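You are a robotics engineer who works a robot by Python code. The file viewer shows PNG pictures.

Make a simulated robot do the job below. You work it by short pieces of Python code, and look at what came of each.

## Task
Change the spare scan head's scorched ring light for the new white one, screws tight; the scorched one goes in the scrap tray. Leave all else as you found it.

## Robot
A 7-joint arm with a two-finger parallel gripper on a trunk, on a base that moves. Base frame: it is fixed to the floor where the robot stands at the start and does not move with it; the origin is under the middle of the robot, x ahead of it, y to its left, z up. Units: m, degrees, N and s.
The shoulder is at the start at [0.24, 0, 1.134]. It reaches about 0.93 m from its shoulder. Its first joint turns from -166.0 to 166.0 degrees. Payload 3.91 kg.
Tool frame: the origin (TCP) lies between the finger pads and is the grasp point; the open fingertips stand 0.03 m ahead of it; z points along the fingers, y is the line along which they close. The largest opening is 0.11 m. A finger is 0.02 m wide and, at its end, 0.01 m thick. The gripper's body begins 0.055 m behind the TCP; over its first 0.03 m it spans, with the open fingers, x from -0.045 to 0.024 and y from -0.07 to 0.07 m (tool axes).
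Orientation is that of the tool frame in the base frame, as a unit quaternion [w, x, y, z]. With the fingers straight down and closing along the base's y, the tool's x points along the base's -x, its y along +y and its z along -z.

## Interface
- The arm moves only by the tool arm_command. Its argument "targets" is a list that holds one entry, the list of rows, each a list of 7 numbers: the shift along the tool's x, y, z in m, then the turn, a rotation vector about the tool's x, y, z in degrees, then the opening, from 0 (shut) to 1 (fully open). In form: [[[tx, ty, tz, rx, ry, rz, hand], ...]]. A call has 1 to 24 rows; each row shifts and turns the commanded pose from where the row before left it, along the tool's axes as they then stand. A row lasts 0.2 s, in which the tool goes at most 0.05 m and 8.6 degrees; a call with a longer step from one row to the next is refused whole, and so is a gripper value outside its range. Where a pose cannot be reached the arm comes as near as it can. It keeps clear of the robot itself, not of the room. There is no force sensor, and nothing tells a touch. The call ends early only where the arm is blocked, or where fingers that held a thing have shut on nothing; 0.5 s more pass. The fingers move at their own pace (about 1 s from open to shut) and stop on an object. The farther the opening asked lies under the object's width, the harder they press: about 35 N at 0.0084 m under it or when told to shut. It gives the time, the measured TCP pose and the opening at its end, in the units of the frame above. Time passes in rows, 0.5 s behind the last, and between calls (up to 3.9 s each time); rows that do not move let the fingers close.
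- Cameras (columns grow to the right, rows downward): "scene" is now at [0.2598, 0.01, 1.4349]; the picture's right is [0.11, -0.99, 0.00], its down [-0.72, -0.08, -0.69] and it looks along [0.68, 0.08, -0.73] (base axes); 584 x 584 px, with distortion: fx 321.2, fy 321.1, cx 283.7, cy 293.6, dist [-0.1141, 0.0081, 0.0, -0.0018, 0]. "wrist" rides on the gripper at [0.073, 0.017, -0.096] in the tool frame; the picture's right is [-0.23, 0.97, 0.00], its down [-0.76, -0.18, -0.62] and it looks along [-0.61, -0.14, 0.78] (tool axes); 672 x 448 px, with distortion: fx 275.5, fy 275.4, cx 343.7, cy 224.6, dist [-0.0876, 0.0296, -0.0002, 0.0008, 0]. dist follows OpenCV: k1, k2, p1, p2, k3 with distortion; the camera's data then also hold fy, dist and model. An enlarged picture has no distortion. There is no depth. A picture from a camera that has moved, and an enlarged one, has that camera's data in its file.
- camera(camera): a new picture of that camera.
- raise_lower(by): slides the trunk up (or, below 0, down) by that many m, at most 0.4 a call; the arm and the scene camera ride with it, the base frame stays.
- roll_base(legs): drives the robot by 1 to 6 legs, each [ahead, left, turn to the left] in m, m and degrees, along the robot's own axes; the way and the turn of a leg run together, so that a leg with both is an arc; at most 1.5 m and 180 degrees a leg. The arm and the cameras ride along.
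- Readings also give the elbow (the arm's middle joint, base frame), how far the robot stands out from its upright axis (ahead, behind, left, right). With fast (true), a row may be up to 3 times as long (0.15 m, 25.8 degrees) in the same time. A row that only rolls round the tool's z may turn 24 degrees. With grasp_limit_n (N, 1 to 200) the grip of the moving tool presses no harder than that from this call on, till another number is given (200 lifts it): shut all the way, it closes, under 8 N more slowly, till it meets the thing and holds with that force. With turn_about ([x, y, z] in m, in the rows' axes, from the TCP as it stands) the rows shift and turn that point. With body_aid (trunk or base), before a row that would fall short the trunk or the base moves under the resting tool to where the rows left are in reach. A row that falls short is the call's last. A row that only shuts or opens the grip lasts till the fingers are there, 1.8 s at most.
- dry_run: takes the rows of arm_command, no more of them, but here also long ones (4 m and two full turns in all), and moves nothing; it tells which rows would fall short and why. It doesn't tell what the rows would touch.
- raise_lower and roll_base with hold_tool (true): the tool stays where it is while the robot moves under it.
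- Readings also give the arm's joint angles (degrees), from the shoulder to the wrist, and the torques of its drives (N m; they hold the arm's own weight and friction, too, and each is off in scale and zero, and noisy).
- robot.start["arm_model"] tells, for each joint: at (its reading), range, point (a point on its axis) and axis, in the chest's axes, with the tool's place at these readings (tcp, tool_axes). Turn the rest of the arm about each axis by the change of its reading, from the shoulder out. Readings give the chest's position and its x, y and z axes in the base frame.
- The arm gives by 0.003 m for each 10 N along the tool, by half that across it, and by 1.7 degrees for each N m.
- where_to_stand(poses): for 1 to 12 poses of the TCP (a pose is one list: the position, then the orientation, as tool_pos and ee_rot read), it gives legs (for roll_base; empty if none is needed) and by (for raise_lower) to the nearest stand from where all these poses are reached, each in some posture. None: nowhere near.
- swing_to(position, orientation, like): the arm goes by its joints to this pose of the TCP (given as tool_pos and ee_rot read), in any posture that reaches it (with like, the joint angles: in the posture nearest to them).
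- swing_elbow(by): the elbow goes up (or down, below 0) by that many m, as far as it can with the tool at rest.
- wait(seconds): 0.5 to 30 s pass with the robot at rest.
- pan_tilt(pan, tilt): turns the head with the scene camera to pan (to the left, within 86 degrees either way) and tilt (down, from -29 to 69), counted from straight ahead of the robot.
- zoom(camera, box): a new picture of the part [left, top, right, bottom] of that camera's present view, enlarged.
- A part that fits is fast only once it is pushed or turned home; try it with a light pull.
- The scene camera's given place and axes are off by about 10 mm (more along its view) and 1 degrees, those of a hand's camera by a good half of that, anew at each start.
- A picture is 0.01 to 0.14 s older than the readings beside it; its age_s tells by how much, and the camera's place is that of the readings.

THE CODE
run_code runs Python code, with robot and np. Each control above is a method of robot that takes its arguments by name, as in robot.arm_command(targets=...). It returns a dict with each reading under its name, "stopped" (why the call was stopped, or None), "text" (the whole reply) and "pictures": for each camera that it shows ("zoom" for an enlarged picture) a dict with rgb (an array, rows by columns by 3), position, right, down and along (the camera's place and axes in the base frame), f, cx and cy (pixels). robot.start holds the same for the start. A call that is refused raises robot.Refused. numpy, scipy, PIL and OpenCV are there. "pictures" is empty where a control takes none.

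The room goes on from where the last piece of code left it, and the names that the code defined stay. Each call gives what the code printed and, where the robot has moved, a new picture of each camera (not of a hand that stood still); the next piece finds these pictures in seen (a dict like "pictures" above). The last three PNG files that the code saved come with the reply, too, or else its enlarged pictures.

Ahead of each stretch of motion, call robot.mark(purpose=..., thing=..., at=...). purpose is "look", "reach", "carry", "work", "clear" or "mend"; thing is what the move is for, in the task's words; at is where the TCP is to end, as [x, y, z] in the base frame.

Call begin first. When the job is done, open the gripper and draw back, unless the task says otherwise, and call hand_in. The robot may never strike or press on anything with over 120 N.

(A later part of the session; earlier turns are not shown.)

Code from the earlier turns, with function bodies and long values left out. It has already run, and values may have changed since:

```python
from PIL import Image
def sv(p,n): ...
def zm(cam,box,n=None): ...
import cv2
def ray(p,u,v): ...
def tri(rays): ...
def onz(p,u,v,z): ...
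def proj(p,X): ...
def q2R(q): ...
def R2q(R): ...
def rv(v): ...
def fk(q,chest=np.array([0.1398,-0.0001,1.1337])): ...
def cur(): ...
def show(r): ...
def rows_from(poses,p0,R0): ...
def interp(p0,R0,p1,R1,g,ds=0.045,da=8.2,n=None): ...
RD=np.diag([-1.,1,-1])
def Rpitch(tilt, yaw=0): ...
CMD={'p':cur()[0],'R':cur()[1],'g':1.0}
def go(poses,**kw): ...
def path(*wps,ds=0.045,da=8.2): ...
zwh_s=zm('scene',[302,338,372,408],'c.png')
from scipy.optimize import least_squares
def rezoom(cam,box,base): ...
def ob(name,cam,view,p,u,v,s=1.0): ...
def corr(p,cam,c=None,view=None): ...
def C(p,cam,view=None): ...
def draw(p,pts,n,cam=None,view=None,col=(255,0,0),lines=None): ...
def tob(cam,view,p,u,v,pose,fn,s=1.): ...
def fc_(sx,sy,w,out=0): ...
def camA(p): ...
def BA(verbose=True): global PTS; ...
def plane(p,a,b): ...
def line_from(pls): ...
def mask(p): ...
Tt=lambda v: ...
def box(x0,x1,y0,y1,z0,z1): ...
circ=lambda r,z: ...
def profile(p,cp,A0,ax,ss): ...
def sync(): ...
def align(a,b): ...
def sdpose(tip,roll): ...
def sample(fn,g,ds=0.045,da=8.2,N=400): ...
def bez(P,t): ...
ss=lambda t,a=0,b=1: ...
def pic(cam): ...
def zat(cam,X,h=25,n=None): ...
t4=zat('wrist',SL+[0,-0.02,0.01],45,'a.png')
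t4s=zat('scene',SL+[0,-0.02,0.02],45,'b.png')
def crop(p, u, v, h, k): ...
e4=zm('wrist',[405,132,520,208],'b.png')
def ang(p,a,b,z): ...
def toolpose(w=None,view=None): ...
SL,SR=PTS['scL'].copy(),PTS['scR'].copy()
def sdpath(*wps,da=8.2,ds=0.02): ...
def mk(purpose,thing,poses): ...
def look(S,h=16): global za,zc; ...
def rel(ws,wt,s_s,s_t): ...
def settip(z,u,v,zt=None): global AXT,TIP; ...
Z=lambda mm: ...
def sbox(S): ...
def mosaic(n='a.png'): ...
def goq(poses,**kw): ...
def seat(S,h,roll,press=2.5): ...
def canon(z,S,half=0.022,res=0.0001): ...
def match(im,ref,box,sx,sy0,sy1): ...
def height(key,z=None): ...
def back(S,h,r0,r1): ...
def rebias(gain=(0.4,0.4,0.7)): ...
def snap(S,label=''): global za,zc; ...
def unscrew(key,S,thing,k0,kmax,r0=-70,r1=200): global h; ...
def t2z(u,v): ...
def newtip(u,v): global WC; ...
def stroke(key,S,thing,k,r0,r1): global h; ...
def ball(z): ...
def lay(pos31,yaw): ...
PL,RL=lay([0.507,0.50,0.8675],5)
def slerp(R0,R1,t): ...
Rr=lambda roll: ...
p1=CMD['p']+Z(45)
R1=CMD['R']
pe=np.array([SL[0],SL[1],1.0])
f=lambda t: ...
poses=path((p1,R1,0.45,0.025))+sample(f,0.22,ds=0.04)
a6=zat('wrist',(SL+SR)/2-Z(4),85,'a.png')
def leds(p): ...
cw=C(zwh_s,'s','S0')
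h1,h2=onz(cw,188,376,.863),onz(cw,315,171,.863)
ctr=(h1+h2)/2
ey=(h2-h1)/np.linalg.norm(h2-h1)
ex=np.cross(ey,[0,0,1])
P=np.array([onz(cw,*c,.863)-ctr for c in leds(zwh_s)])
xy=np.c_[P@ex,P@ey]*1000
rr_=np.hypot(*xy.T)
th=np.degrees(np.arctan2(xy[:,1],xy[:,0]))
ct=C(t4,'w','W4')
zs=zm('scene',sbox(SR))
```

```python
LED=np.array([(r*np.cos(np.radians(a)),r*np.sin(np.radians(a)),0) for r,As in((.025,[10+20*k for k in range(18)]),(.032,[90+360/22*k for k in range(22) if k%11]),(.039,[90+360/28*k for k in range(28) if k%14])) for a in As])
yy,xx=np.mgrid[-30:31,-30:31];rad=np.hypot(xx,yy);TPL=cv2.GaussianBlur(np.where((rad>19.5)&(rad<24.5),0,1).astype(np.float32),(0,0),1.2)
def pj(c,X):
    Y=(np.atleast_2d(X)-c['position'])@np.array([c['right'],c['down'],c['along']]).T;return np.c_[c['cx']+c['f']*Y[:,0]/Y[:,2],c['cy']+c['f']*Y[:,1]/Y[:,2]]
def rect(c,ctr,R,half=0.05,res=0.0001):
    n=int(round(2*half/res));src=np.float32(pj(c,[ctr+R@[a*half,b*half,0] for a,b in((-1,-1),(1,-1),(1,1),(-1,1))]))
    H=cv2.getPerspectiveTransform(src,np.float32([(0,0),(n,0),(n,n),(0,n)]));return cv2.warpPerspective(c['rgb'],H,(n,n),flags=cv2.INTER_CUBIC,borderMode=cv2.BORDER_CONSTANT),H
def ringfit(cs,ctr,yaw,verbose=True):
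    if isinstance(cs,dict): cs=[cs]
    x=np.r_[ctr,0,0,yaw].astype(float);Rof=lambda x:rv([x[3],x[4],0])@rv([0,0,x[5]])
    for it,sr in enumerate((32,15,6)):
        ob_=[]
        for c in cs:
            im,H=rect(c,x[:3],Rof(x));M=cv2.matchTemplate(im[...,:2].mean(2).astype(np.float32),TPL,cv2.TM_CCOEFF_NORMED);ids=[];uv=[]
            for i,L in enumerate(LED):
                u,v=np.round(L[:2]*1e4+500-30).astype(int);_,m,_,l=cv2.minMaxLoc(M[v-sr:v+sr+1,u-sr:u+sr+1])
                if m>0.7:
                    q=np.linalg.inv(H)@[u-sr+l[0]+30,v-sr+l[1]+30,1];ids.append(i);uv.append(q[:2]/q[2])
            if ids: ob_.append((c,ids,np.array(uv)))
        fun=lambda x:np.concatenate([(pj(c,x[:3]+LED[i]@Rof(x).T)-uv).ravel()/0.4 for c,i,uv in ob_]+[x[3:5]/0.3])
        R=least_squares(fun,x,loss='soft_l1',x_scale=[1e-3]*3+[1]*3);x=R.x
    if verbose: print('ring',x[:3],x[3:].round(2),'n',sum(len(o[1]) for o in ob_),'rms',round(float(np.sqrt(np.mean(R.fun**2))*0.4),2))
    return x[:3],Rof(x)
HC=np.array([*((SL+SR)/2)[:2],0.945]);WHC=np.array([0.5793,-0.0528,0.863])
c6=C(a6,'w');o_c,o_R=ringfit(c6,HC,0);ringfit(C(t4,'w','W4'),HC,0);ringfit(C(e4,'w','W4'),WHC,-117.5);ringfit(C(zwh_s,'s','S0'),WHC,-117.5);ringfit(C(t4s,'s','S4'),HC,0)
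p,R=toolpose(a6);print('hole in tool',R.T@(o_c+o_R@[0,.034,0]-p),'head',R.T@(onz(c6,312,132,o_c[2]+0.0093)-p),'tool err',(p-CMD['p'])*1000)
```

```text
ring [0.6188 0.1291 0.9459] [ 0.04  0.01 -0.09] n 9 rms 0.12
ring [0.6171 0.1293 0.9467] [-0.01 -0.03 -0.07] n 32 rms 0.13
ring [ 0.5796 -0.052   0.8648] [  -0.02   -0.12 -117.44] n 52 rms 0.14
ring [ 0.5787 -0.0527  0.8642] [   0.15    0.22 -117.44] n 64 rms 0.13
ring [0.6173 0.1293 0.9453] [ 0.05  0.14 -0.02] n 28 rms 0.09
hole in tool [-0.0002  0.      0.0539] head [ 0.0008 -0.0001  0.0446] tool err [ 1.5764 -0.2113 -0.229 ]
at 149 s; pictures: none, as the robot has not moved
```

```python
pg=CMD['p']+Z(-21.2)+[0,0.0003,0]
r=go(mk('reach','left screw',path((pg+Z(4),Rr(90),0.22,0.01),(pg,Rr(90),0.22,0.002))+[(pg,Rr(90),0.22),(pg,Rr(90),0.0)]),grasp_limit_n=20)
WB2=[235,110,445,250]
def wl(box=None,n='a.png'): return C(zm('wrist',box or WB2,n),'w')
g1=wl([235,130,445,270]);g1z=wl([300,170,384,226],'b.png')
o_c,o_R=ringfit(g1,HC,0);p,R=toolpose();print('hole in tool',R.T@(o_c+o_R@[0,.034,0]-p))
```

```text
stopped None; clock 151.2; tool_pos [0.6168, 0.1628, 0.9792]; ee_rot [0.0, 0.707, 0.708, 0.001]; width 0.0097; joint angles [37.8, 96.0, -85.4, 121.5, -82.6, 90.6, -6.1]; joint torques [0.5, 11.47, 8.09, 0.02, 0.01, -0.17, -0.01]; elbow [0.5416, -0.1916, 1.1743]; chest position [0.1403, -0.0004, 1.1358]; 
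err mm [-0.3659 -0.7193  0.4   ] deg [ 0.081 -0.081  0.081]
ring [0.6167 0.1296 0.9468] [-0.06  0.02 -0.24] n 13 rms 0.15
hole in tool [0.0002 0.0008 0.0326]
at 151 s; pictures: scene, wrist, a.png, b.png
```

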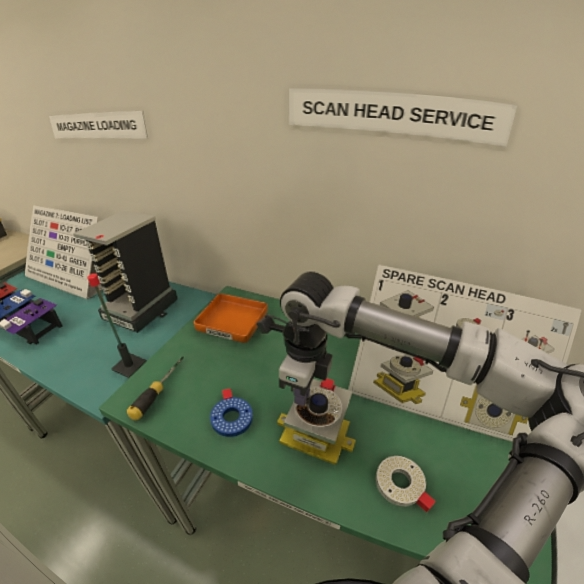

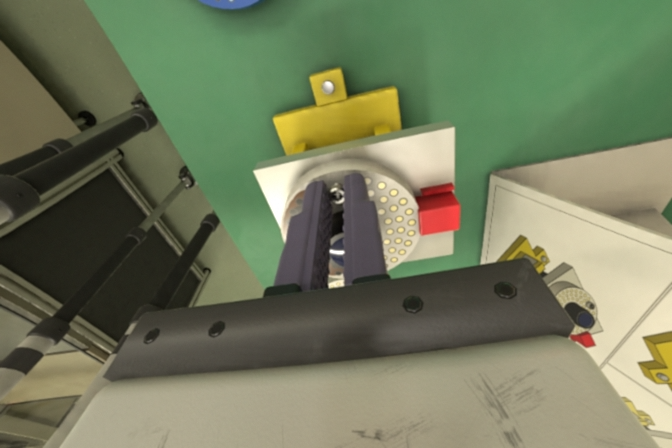

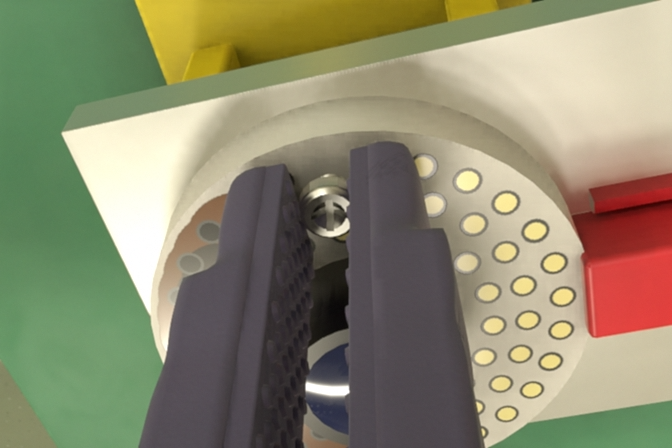

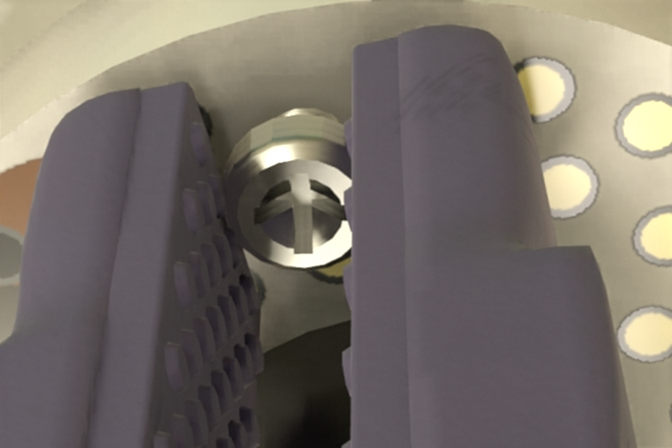

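```python
r=go(mk('carry','left screw',path((pg+Z(6),Rr(90),0,0.003),(pg+Z(22),Rr(90),0,0.006))))
g2=wl([235,105,445,245]);g2z=wl([300,155,384,211],'b.png')
o_c,o_R=ringfit(g2,HC,0);p,R=toolpose();print('hole in tool',R.T@(o_c+o_R@[0,.034,0]-p))
g2s=C(zat('scene',SL+Z(10),14,'c.png'),'s')
```

```text
stopped None; clock 152.7; tool_pos [0.6173, 0.1641, 1.0008]; ee_rot [0.0, 0.707, 0.708, 0.001]; width 0.0097; joint angles [37.9, 97.5, -82.9, 121.0, -80.0, 92.0, -6.2]; joint torques [0.22, 11.46, 7.92, -0.54, 0.06, -0.08, -0.04]; elbow [0.5439, -0.1905, 1.1844]; chest position [0.1403, -0.0004, 1.1359]; 
err mm [0.1341 0.5807 0.    ] deg [ 0.081 -0.081  0.081]
ring [0.6171 0.1288 0.9473] [ 0.06  0.07 -0.05] n 15 rms 0.15
hole in tool [0.0002 0.001  0.0526]
at 153 s; pictures: scene, wrist, a.png, b.png, c.png
```

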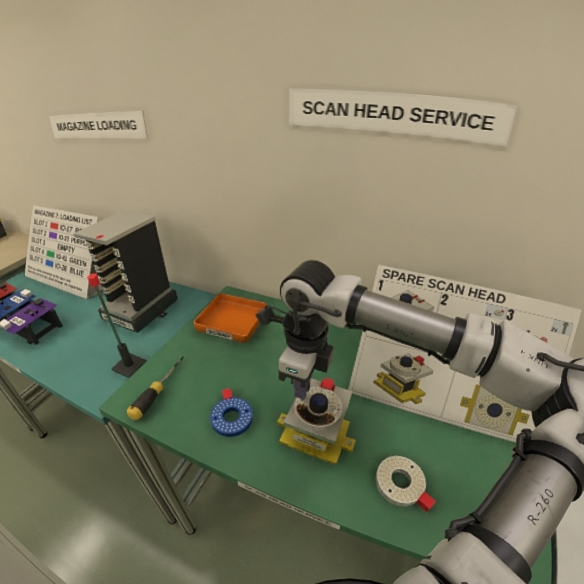

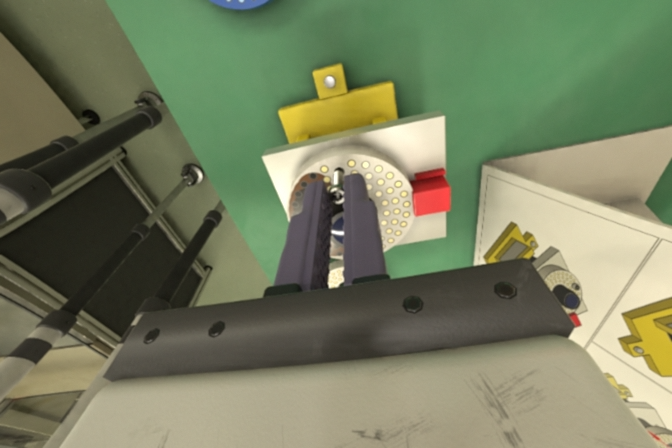

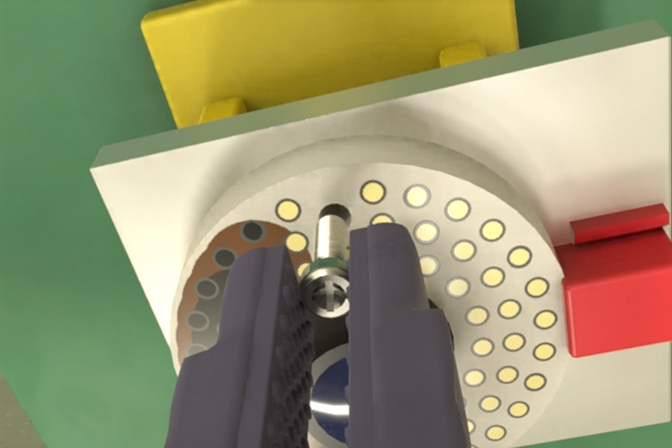

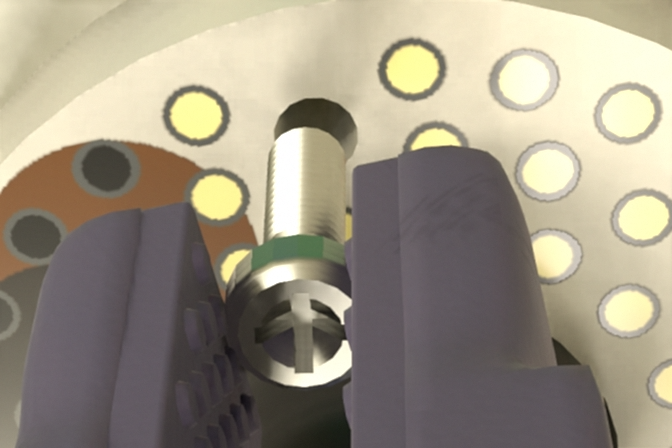

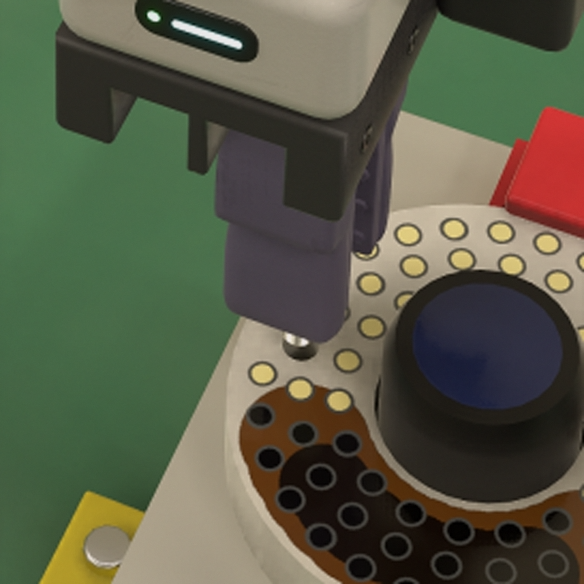

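```python
def intool(c):
    raw=pic('wrist');p,R=toolpose(raw);q=dict(c);q['position']=R.T@(c['position']-p)
    for k in('right','down','along'): q[k]=R.T@c[k]
    return q
def circle(c,r,R=np.eye(3),n=48): return np.array([np.array(c)+R@[r*np.cos(t),r*np.sin(t),0] for t in np.linspace(0,2*np.pi,n)])
def over(c,curves,n):
    im=c['rgb'].copy()
    for L in curves:
        for u,v in pj(c,L): cv2.circle(im,(int(u*16),int(v*16)),12,(255,0,0),-1,cv2.LINE_AA,4)
    Image.fromarray(im).save(n)
gt=intool(g2z)
print('head top',onz(gt,302,334,0.0233),'hole',onz(gt,316,130,0.0526),'rim apex',onz(gt,308,127,0.0476),onz(gt,308,127,0.047))
print('edges',onz(gt,269,160,0.047),onz(gt,345,155,0.047))
ht=R.T@(o_c+o_R@[0,.034,0]-p)
over(crop(gt,312,160,90,3.5),[circle(ht,0.0033),circle([0.0007,0.0004,0.047],0.003)],'a.png')
sc_,sR_=ringfit(g2s,HC,0);hs=sc_+sR_@[0,.034,0]
over(crop(g2s,299,343,30,10),[circle(hs,0.0033),circle(hs+R@(np.array([0.0007,0.0004,0.047])-ht),0.003)],'b.png')
```

```text
head top [0.0007 0.0007 0.0233] hole [0.0009 0.0013 0.0526] rim apex [0.0037 0.0014 0.0476] [0.004  0.0015 0.047 ]
edges [ 0.002  -0.0021  0.047 ] [0.0011 0.0037 0.047 ]
ring [0.6178 0.1291 0.9444] [-0.07 -0.   -0.1 ] n 9 rms 0.15
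at 153 s; pictures: a.png, b.png
```

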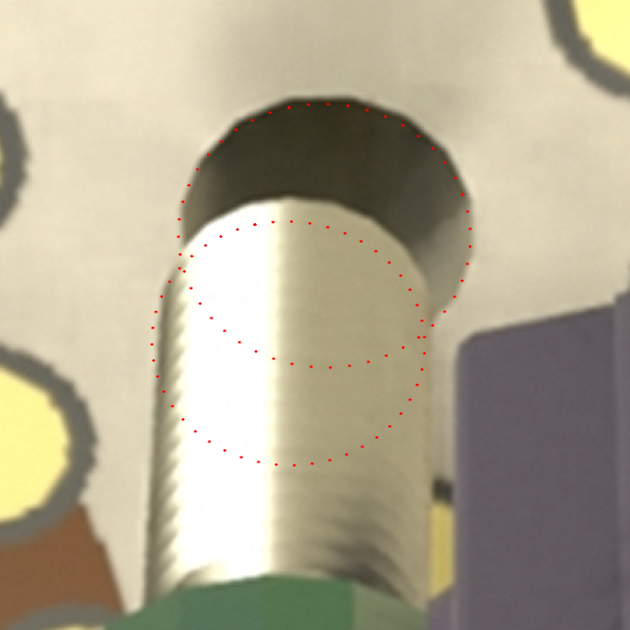

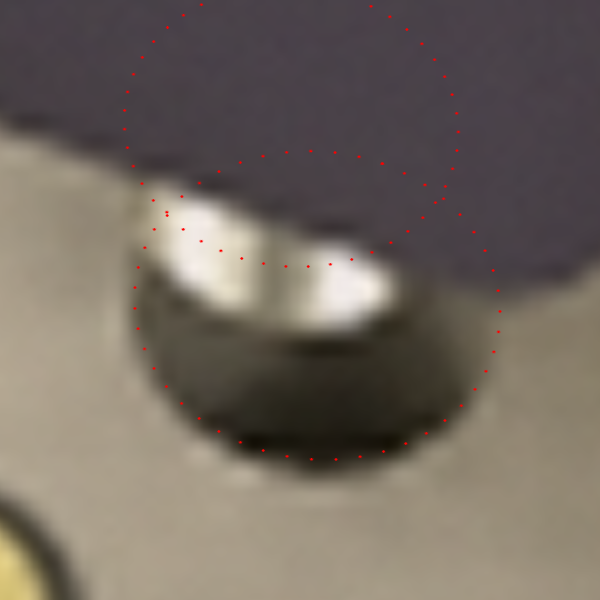

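```python
STIP=np.array([0.0005,0.0006,0.0485])
WR=rv([0,0,-117.44]);WHC=np.array([0.5793,-0.0523,0.865])
def carry_to(hole,thing):
    pe=hole+Z(4)-Rr(90)@STIP;p1=CMD['p'].copy();top=1.028
    pa=np.array([p1[0],p1[1]-0.004,top]);pb=np.array([pe[0],pe[1],pe[2]+0.02])
    f=lambda t:(bez([pa,pa+[0,-0.03,0.02],[pe[0],pe[1],top+0.03],pb],t),Rr(90))
    poses=path((pa,Rr(90),0,0.016))+sample(f,0,ds=0.035)+interp(pb,Rr(90),pe,Rr(90),0,ds=0.007)
    return go(mk('carry',thing,poses))
r=carry_to(WHC+WR@[0,.034,0],'left screw')
def holelook(sg,ctr=None,yaw=-117.44):
    global gA,gB,w_c,w_R
    gA=wl([225,105,465,265]);gB=wl([300,155,384,211],'b.png')
    w_c,w_R=ringfit([gA,gB],WHC if ctr is None else ctr,yaw);p,R=toolpose();ht=R.T@(w_c+w_R@[0,sg*.034,0]-p)
    print('hole-tip in tool mm',((ht-STIP)*1000).round(2),'tilt',np.degrees(R.T@w_R[:,2])[:2].round(2))
    over(intool(gB),[circle(ht,0.0033,n=24),circle(STIP,0.003,n=24)],'b.png');return R@(ht-STIP)
d=holelook(1)
```

```text
stopped None; clock 155.8; tool_pos [0.6082, -0.0683, 0.918]; ee_rot [0.0, 0.707, 0.708, 0.001]; width 0.0097; joint angles [75.0, 86.3, -90.1, 128.7, -92.9, 92.1, -36.5]; joint torques [0.91, 10.65, 7.78, 1.7, -0.05, -0.22, 0.0]; elbow [0.3674, -0.3382, 1.1095]; chest position [0.1401, -0.0001, 1.1341]; 
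err mm [-0.6748  0.1679  0.5   ] deg [ 0.081 -0.081  0.081]
ring [ 0.581  -0.0536  0.8637] [   0.02   -0.04 -117.6 ] n 40 rms 0.15
hole-tip in tool mm [0.46 0.87 5.36] tilt [0.05 0.11]
at 156 s; pictures: scene, wrist, a.png, b.png
```

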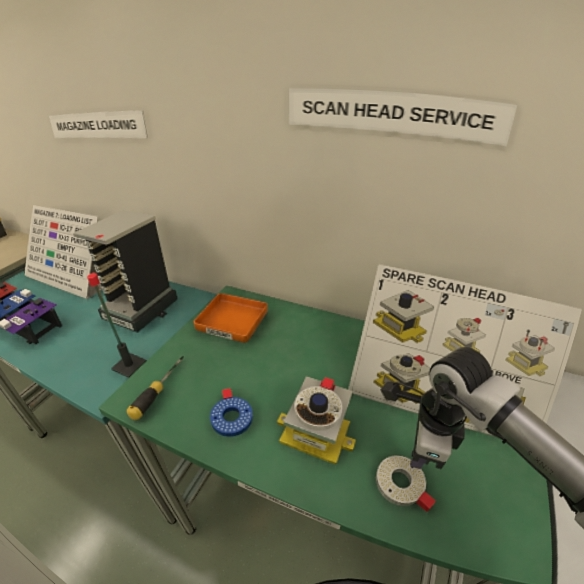

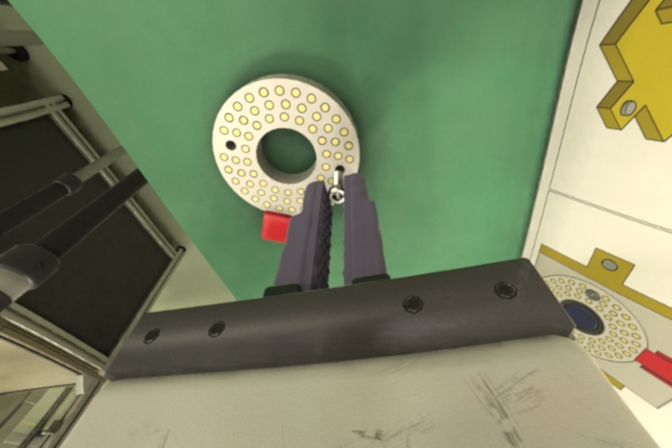

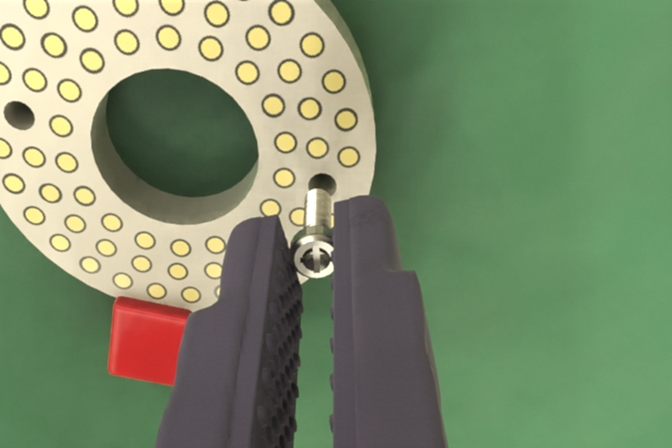

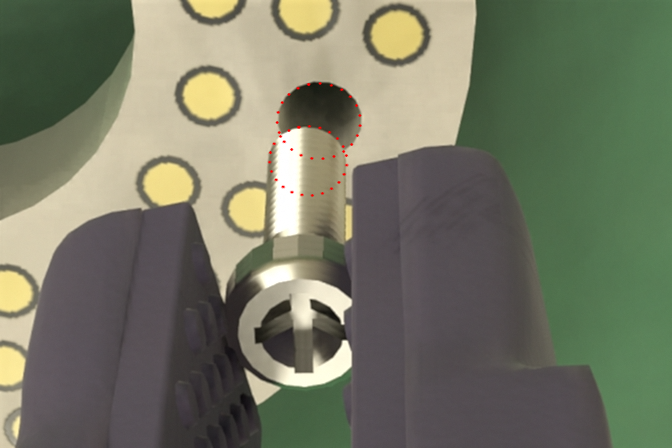

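```python
def nudge(d,purpose,thing,g=0,ds=0.002,R=None,**kw):
    return goq(mk(purpose,thing,path((CMD['p']+d,CMD['R'] if R is None else R,g,ds))),**kw)
r=nudge(d+Z(1.2),'carry','left screw');d=holelook(1)
```

```text
156.7 None w 0.0097 err [-1.1 -1.1 -0.5] J6,7 [91.7, -36.5] tq [0.56, 10.43, 7.6, 1.34, 0.0, -0.2, -0.02] elb 1.1079
ring [ 0.5812 -0.053   0.8655] [  -0.04    0.05 -117.61] n 40 rms 0.25
hole-tip in tool mm [ 0.55  0.76 -0.79] tilt [0.12 0.08]
at 157 s; pictures: scene, wrist, a.png, b.png
```

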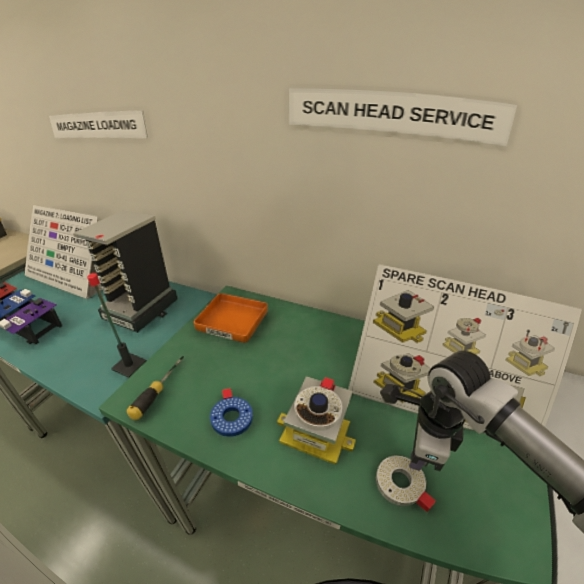

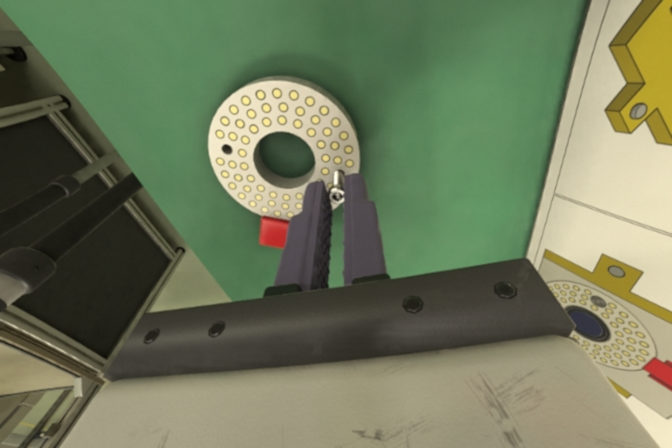

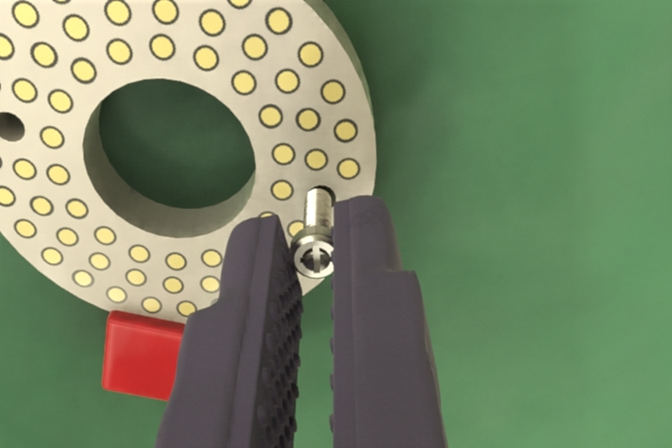

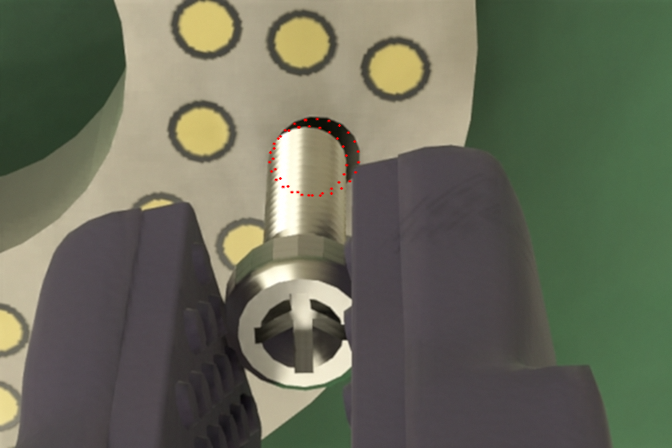

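```python
d=holelook(1)
```

```text
ring [ 0.5812 -0.053   0.8655] [  -0.04    0.05 -117.61] n 40 rms 0.25
hole-tip in tool mm [ 0.55  0.76 -0.79] tilt [0.12 0.08]
at 157 s; pictures: a.png, b.png
```

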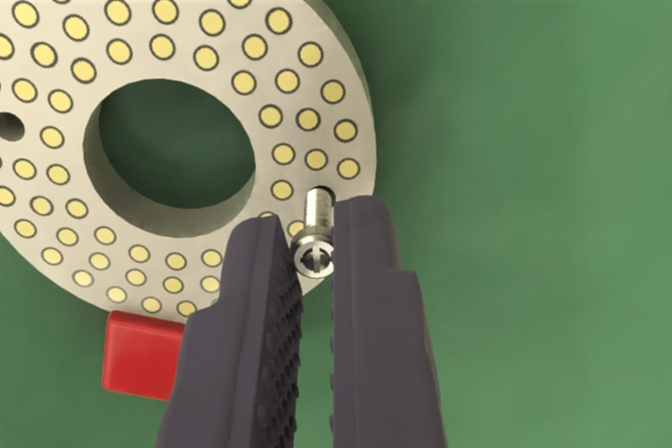

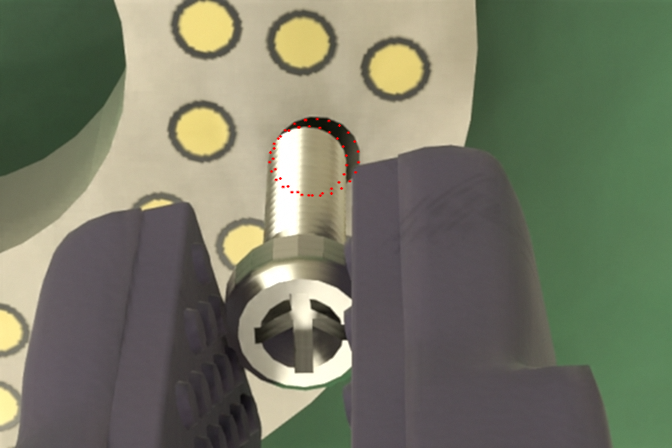

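```python
p_=CMD['p']+d*[1,1,0]
r=goq(mk('carry','left screw',path((p_,Rr(90),0),(p_,Rr(90),0),(p_-Z(4),Rr(90),0,0.0014))));d=holelook(1)
```

```text
158.0 None w 0.0097 err [-2.2 -1.3 -0.9] J6,7 [91.4, -36.5] tq [0.84, 10.4, 7.52, 1.33, -0.03, -0.23, -0.06] elb 1.1034
ring [ 0.5793 -0.0533  0.8637] [  -0.01    0.02 -117.63] n 43 rms 0.24
hole-tip in tool mm [-0.72  0.13 -4.05] tilt [0.04 0.1 ]
at 158 s; pictures: scene, wrist, a.png, b.png
```

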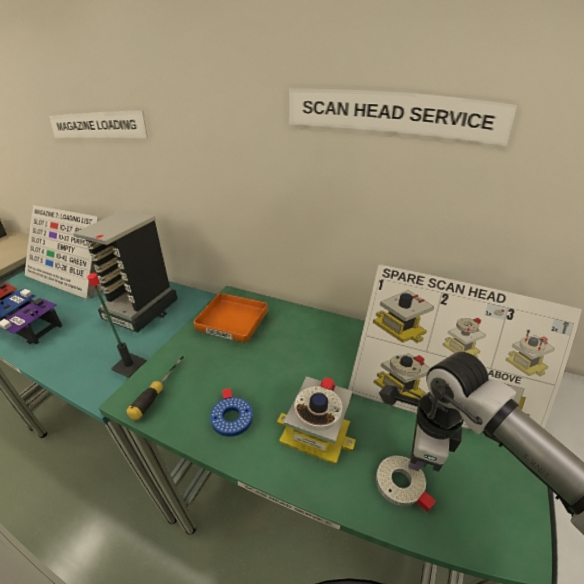

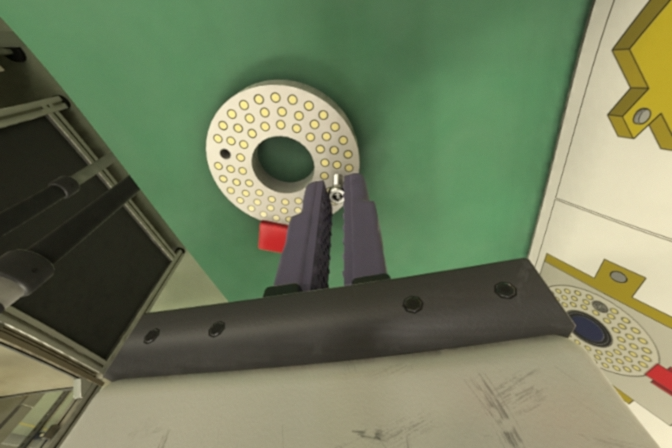

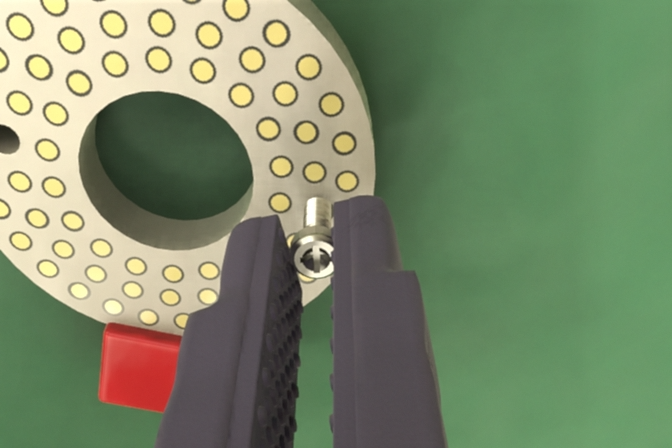

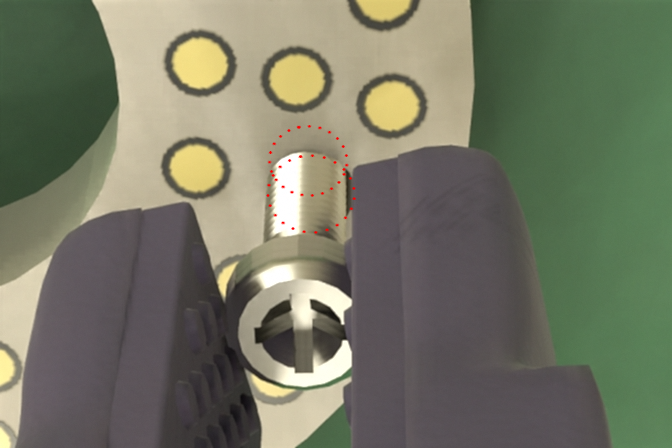

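```python
p_=CMD['p']+[0,-0.0003,-0.009]
r=goq(mk('carry','left screw',path((p_,Rr(90),0,0.003))+[(p_,Rr(90),0)]))
r=goq(mk('clear','left screw',[(p_,Rr(90),0.22)]+path((p_+Z(25),Rr(90),0.22,0.013))))
pe=np.array([SR[0]+0.0006,SR[1]+0.0008,1.0]);p1=CMD['p']
f=lambda t:(bez([p1,p1+Z(130),pe+[0,-0.02,0.05],pe],t),Rr(90))
r=go(mk('reach','right screw',sample(f,0.22,ds=0.03)))
g3=wl([225,50,465,210]);g3z=wl([300,150,384,206],'b.png')
o_c,o_R=ringfit(g3,HC,0);p,R=toolpose();print('hole in tool',R.T@(o_c+o_R@[0,-.034,0]-p))
```

```text
159.1 None w 0.0097 err [-0.  -0.6 -1.2] J6,7 [90.8, -36.5] tq [0.6, 10.41, 7.57, 1.54, -0.02, -0.22, -0.02] elb 1.1066
160.6 None w 0.024 err [-0.1 -1.2  0.7] J6,7 [93.1, -36.3] tq [0.76, 10.48, 7.42, 1.54, 0.01, -0.12, -0.01] elb 1.1142
stopped None; clock 162.8; tool_pos [0.6166, 0.0962, 1.0011]; ee_rot [0.0, 0.707, 0.707, 0.0]; width 0.024; joint angles [48.7, 95.5, -81.1, 124.9, -80.4, 94.2, -13.0]; joint torques [0.86, 10.69, 7.49, 0.12, -0.05, -0.22, 0.0]; elbow [0.5047, -0.2467, 1.1742]; chest position [0.1407, 0.0009, 1.1331]; 
err mm [-0.7717  0.4827  1.1   ] deg [ 0.  0. -0.]
ring [0.6177 0.1297 0.9477] [ 0.06 -0.02 -0.21] n 22 rms 0.16
hole in tool [0.0003 0.0007 0.0538]
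at 163 s; pictures: scene, wrist, a.png, b.png
```

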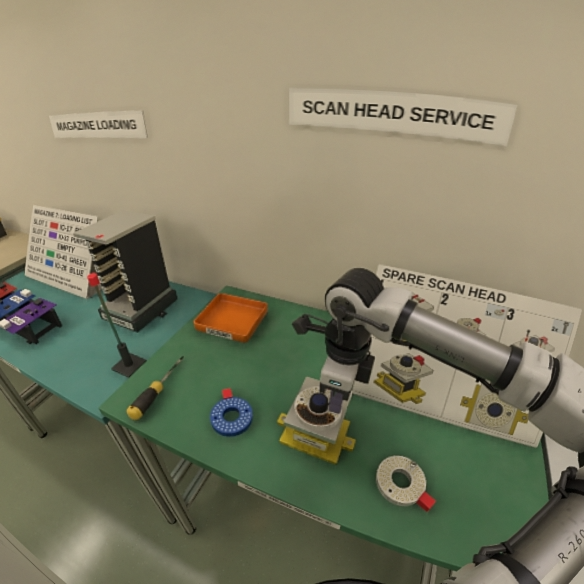

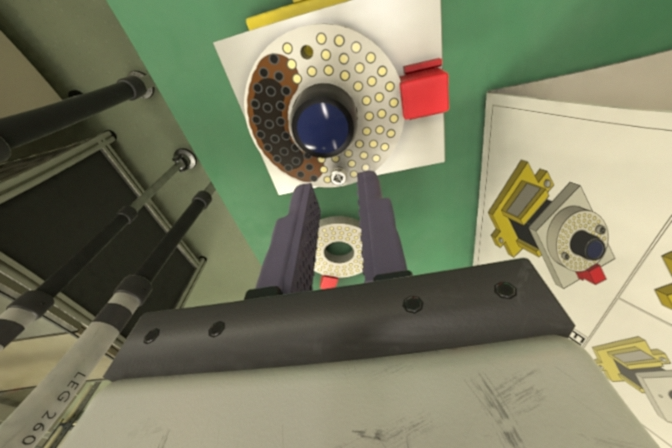

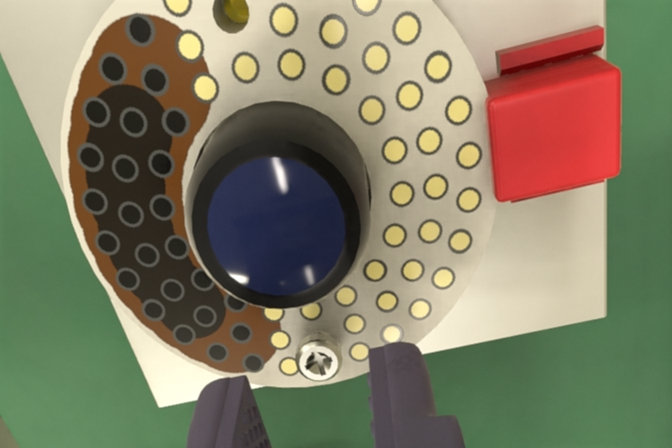

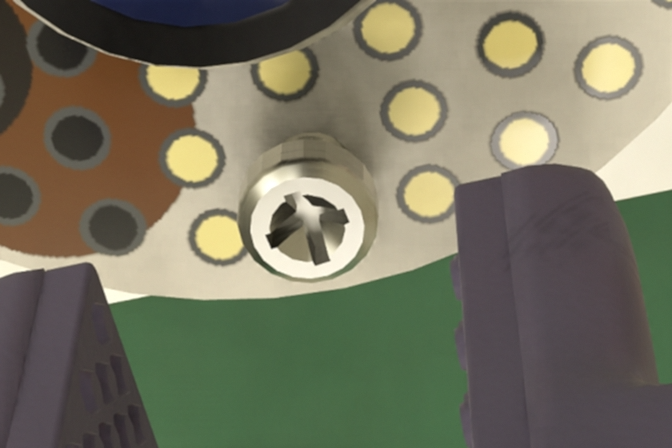

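```python
pg=CMD['p']+Z(-21.0)
r=go(mk('reach','right screw',path((pg+Z(4),Rr(90),0.22,0.01),(pg,Rr(90),0.22,0.002))+[(pg,Rr(90),0.22),(pg,Rr(90),0.0)]))
g3=wl([225,50,465,210]);o_c,o_R=ringfit(g3,HC,0);p,R=toolpose();hg=R.T@(o_c+o_R@[0,-.034,0]-p);print('hole in tool',hg)
r=go(mk('carry','right screw',path((pg+Z(6),Rr(90),0,0.002))))
g3=wl([225,50,465,210]);g3z=wl([300,155,384,211],'b.png')
o_c,o_R=ringfit(g3,HC,0);p,R=toolpose();print('hole in tool',R.T@(o_c+o_R@[0,-.034,0]-p))
```

```text
stopped None; clock 165.5; tool_pos [0.6166, 0.0952, 0.9806]; ee_rot [0.0, 0.707, 0.708, 0.001]; width 0.0099; joint angles [49.0, 94.1, -83.7, 125.6, -83.1, 92.6, -13.0]; joint torques [0.49, 10.98, 7.73, 0.13, 0.02, -0.15, -0.01]; elbow [0.5017, -0.249, 1.1622]; chest position [0.1406, 0.0008, 1.1331]; 
err mm [-0.7717 -0.5173  1.6   ] deg [ 0.081 -0.081  0.081]
ring [0.6183 0.1301 0.946 ] [ 0.12  0.05 -0.11] n 19 rms 0.2
hole in tool [0.0004 0.0008 0.0325]
stopped None; clock 166.6; tool_pos [0.6166, 0.0959, 0.9852]; ee_rot [0.0, 0.707, 0.708, 0.001]; width 0.0098; joint angles [49.0, 94.5, -83.0, 125.5, -82.3, 93.0, -13.0]; joint torques [0.31, 11.38, 7.83, -0.22, 0.06, -0.08, -0.03]; elbow [0.5008, -0.2433, 1.1632]; chest position [0.1406, 0.0008, 1.1331]; 
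err mm [-0.7717  0.1827  0.2   ] deg [ 0.081 -0.081  0.081]
ring [0.6173 0.1295 0.9468] [ 0.1  -0.02 -0.11] n 19 rms 0.17
hole in tool [0.0003 0.0009 0.0378]
at 167 s; pictures: scene, wrist, a.png, b.png
```

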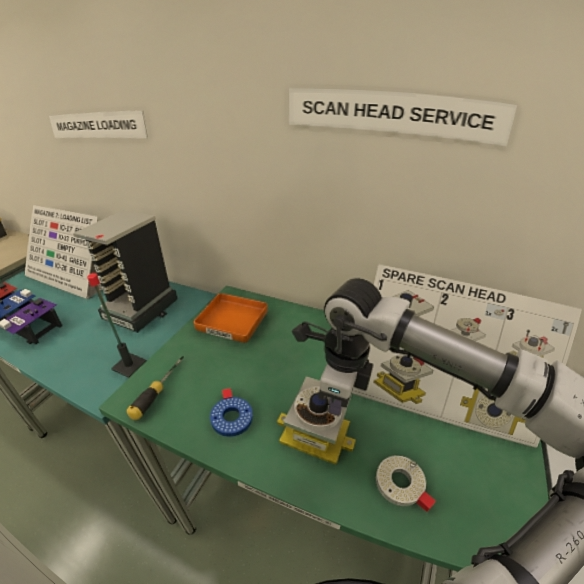

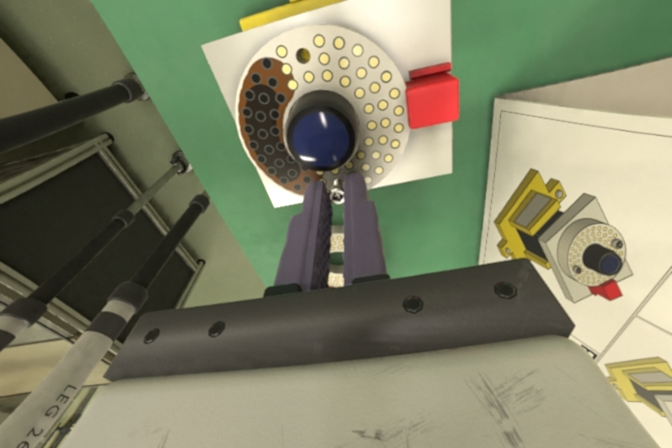

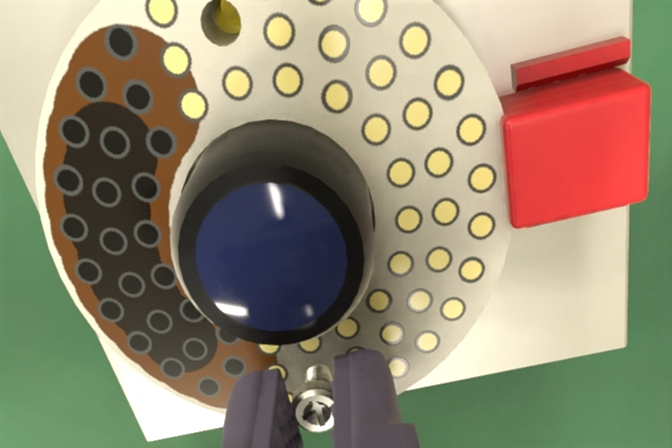

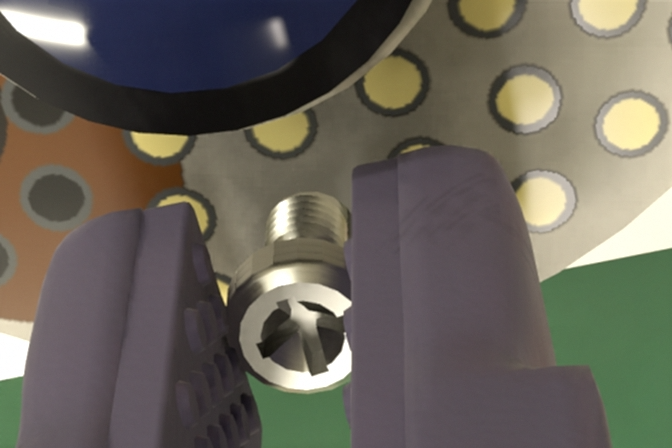

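```python
WHC=np.array([0.5803,-0.0531,0.8645]);WR=rv([0,0,-117.6])
pe=WHC+WR@[0,-.034,0]+Z(4)-Rr(90)@STIP+[0.0006,0.0006,0];pa=np.array([*CMD['p'][:2],1.005]);pb=pe+Z(20)
f=lambda t:(bez([pa,pa+[0,-0.005,0.025],[pe[0],pe[1],1.04],pb],t),Rr(90))
r=go(mk('carry','right screw',path((pa,Rr(90),0,0.007))+sample(f,0,ds=0.03)+interp(pb,Rr(90),pe,Rr(90),0,ds=0.007)+[(pe,Rr(90),0)]))
def holelook(sg,ctr=None,yaw=-117.6):
    global gA,gB,w_c,w_R
    gA=wl([275,125,485,265]);gB=wl([300,155,384,211],'b.png')
    w_c,w_R=ringfit([gA,gB],WHC if ctr is None else ctr,yaw);p,R=toolpose();ht=R.T@(w_c+w_R@[0,sg*.034,0]-p)
    print('hole-tip in tool mm',((ht-STIP)*1000).round(2),'tilt',np.degrees(R.T@w_R[:,2])[:2].round(2))
    over(intool(gB),[circle(ht,0.0033,n=24),circle(STIP,0.003,n=24)],'b.png');return R@(ht-STIP)
d=holelook(-1)
```

```text
stopped None; clock 169.6; tool_pos [0.5506, -0.0358, 0.9171]; ee_rot [0.0, 0.707, 0.708, 0.001]; width 0.0098; joint angles [77.0, 86.3, -91.0, 140.0, -93.1, 92.1, -27.1]; joint torques [0.94, 9.38, 6.81, 1.78, -0.02, -0.19, 0.03]; elbow [0.3534, -0.344, 1.1118]; chest position [0.1406, 0.0008, 1.1333]; 
err mm [0.4309 1.4479 0.1   ] deg [ 0.081 -0.081  0.081]
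ring [ 0.5796 -0.0516  0.8642] [   0.12    0.22 -117.62] n 41 rms 0.26
hole-tip in tool mm [ 0.52 -0.67  3.88] tilt [0.04 0.22]
at 170 s; pictures: scene, wrist, a.png, b.png
```

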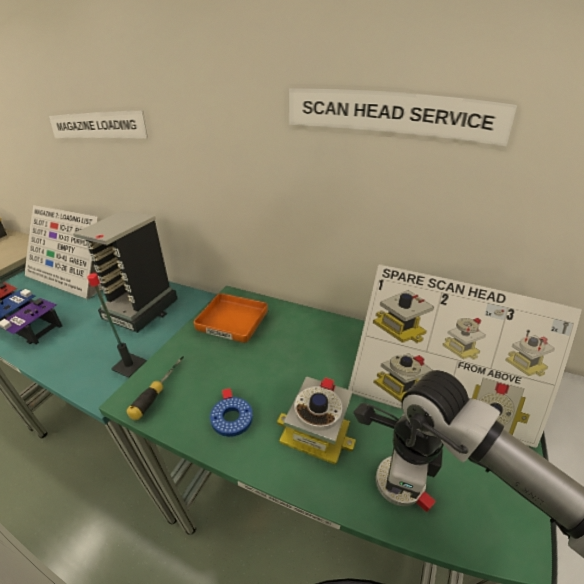

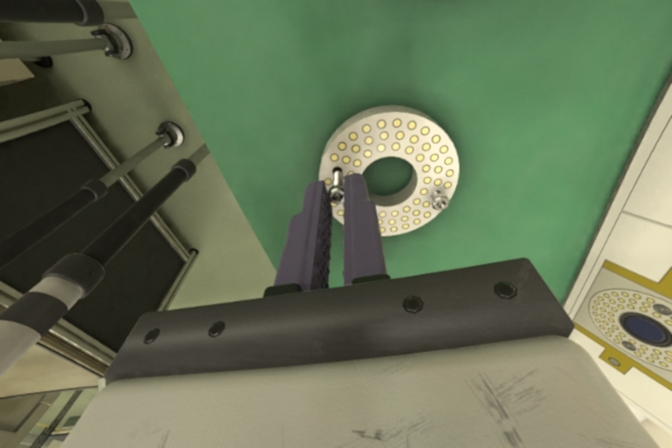

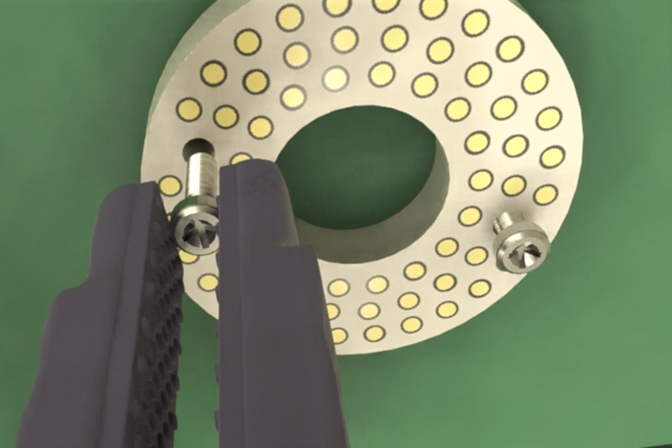

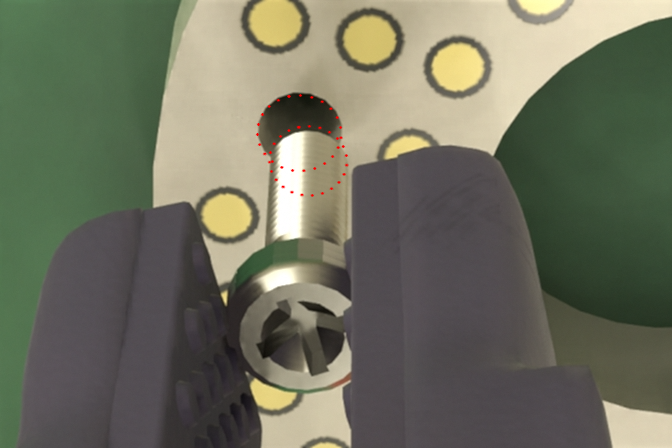

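```python
STIP=STIP+[-0.0005,0.0002,0]
r=nudge(np.array([-0.0008,0.0009,-0.003]),'carry','right screw',ds=0.0012);d=holelook(-1)
```

```text
170.5 None w 0.0098 err [-0.9 -0.3  0.7] J6,7 [91.9, -26.9] tq [0.26, 9.28, 6.51, 1.75, -0.04, -0.16, 0.04] elb 1.1095
ring [ 0.5798 -0.052   0.8647] [   0.09    0.19 -117.58] n 42 rms 0.26
hole-tip in tool mm [ 0.55 -0.59  1.1 ] tilt [0.06 0.31]
at 171 s; pictures: scene, wrist, a.png, b.png
```

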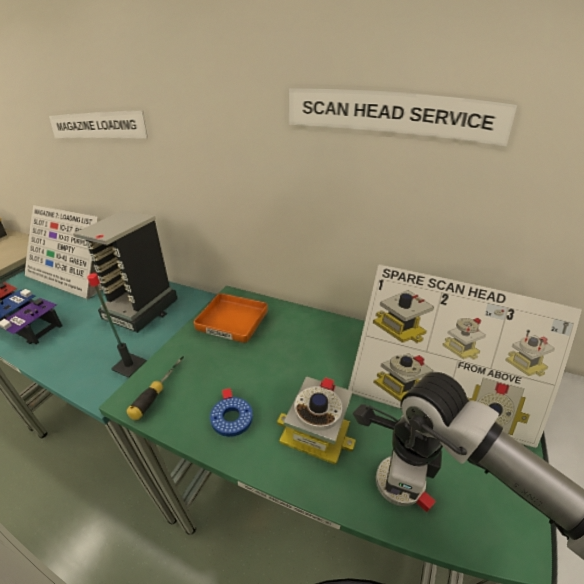

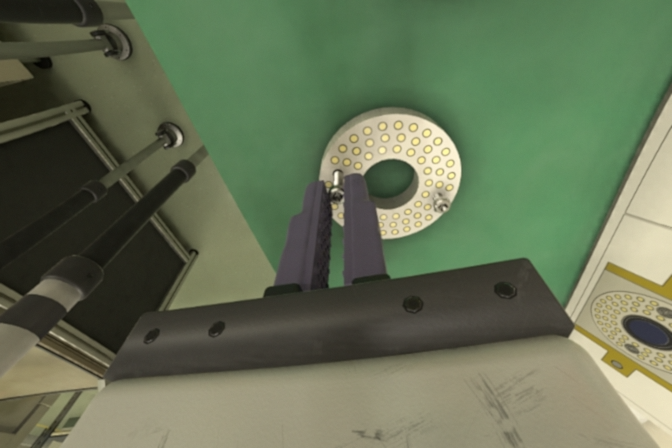

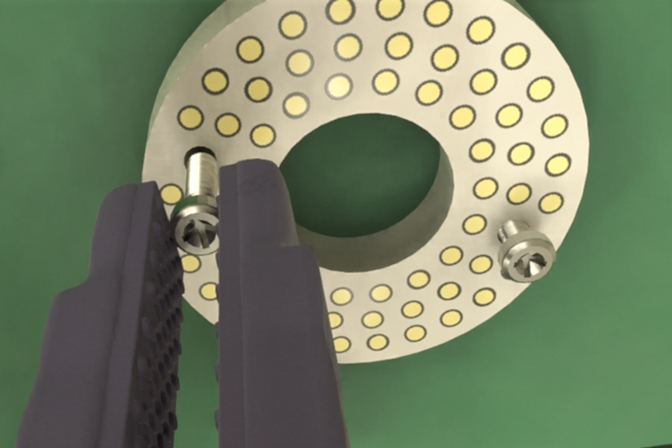

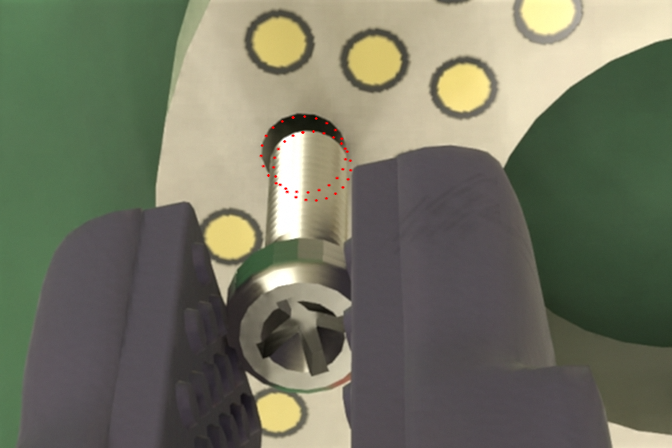

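```python
p_=CMD['p']+[-0.0004,0.0005,0]
r=goq(mk('carry','right screw',path((p_,Rr(90),0),(p_-Z(5),Rr(90),0,0.0013))));d=holelook(-1)
```

```text
171.7 None w 0.0098 err [-1.  -0.2  1.1] J6,7 [91.6, -26.9] tq [0.6, 9.3, 6.51, 1.52, -0.05, -0.21, -0.03] elb 1.1054
ring [ 0.5793 -0.0531  0.8646] [  -0.06    0.13 -117.56] n 43 rms 0.28
hole-tip in tool mm [ 0.12  0.82 -3.04] tilt [0.1  0.25]
at 172 s; pictures: scene, wrist, a.png, b.png
```

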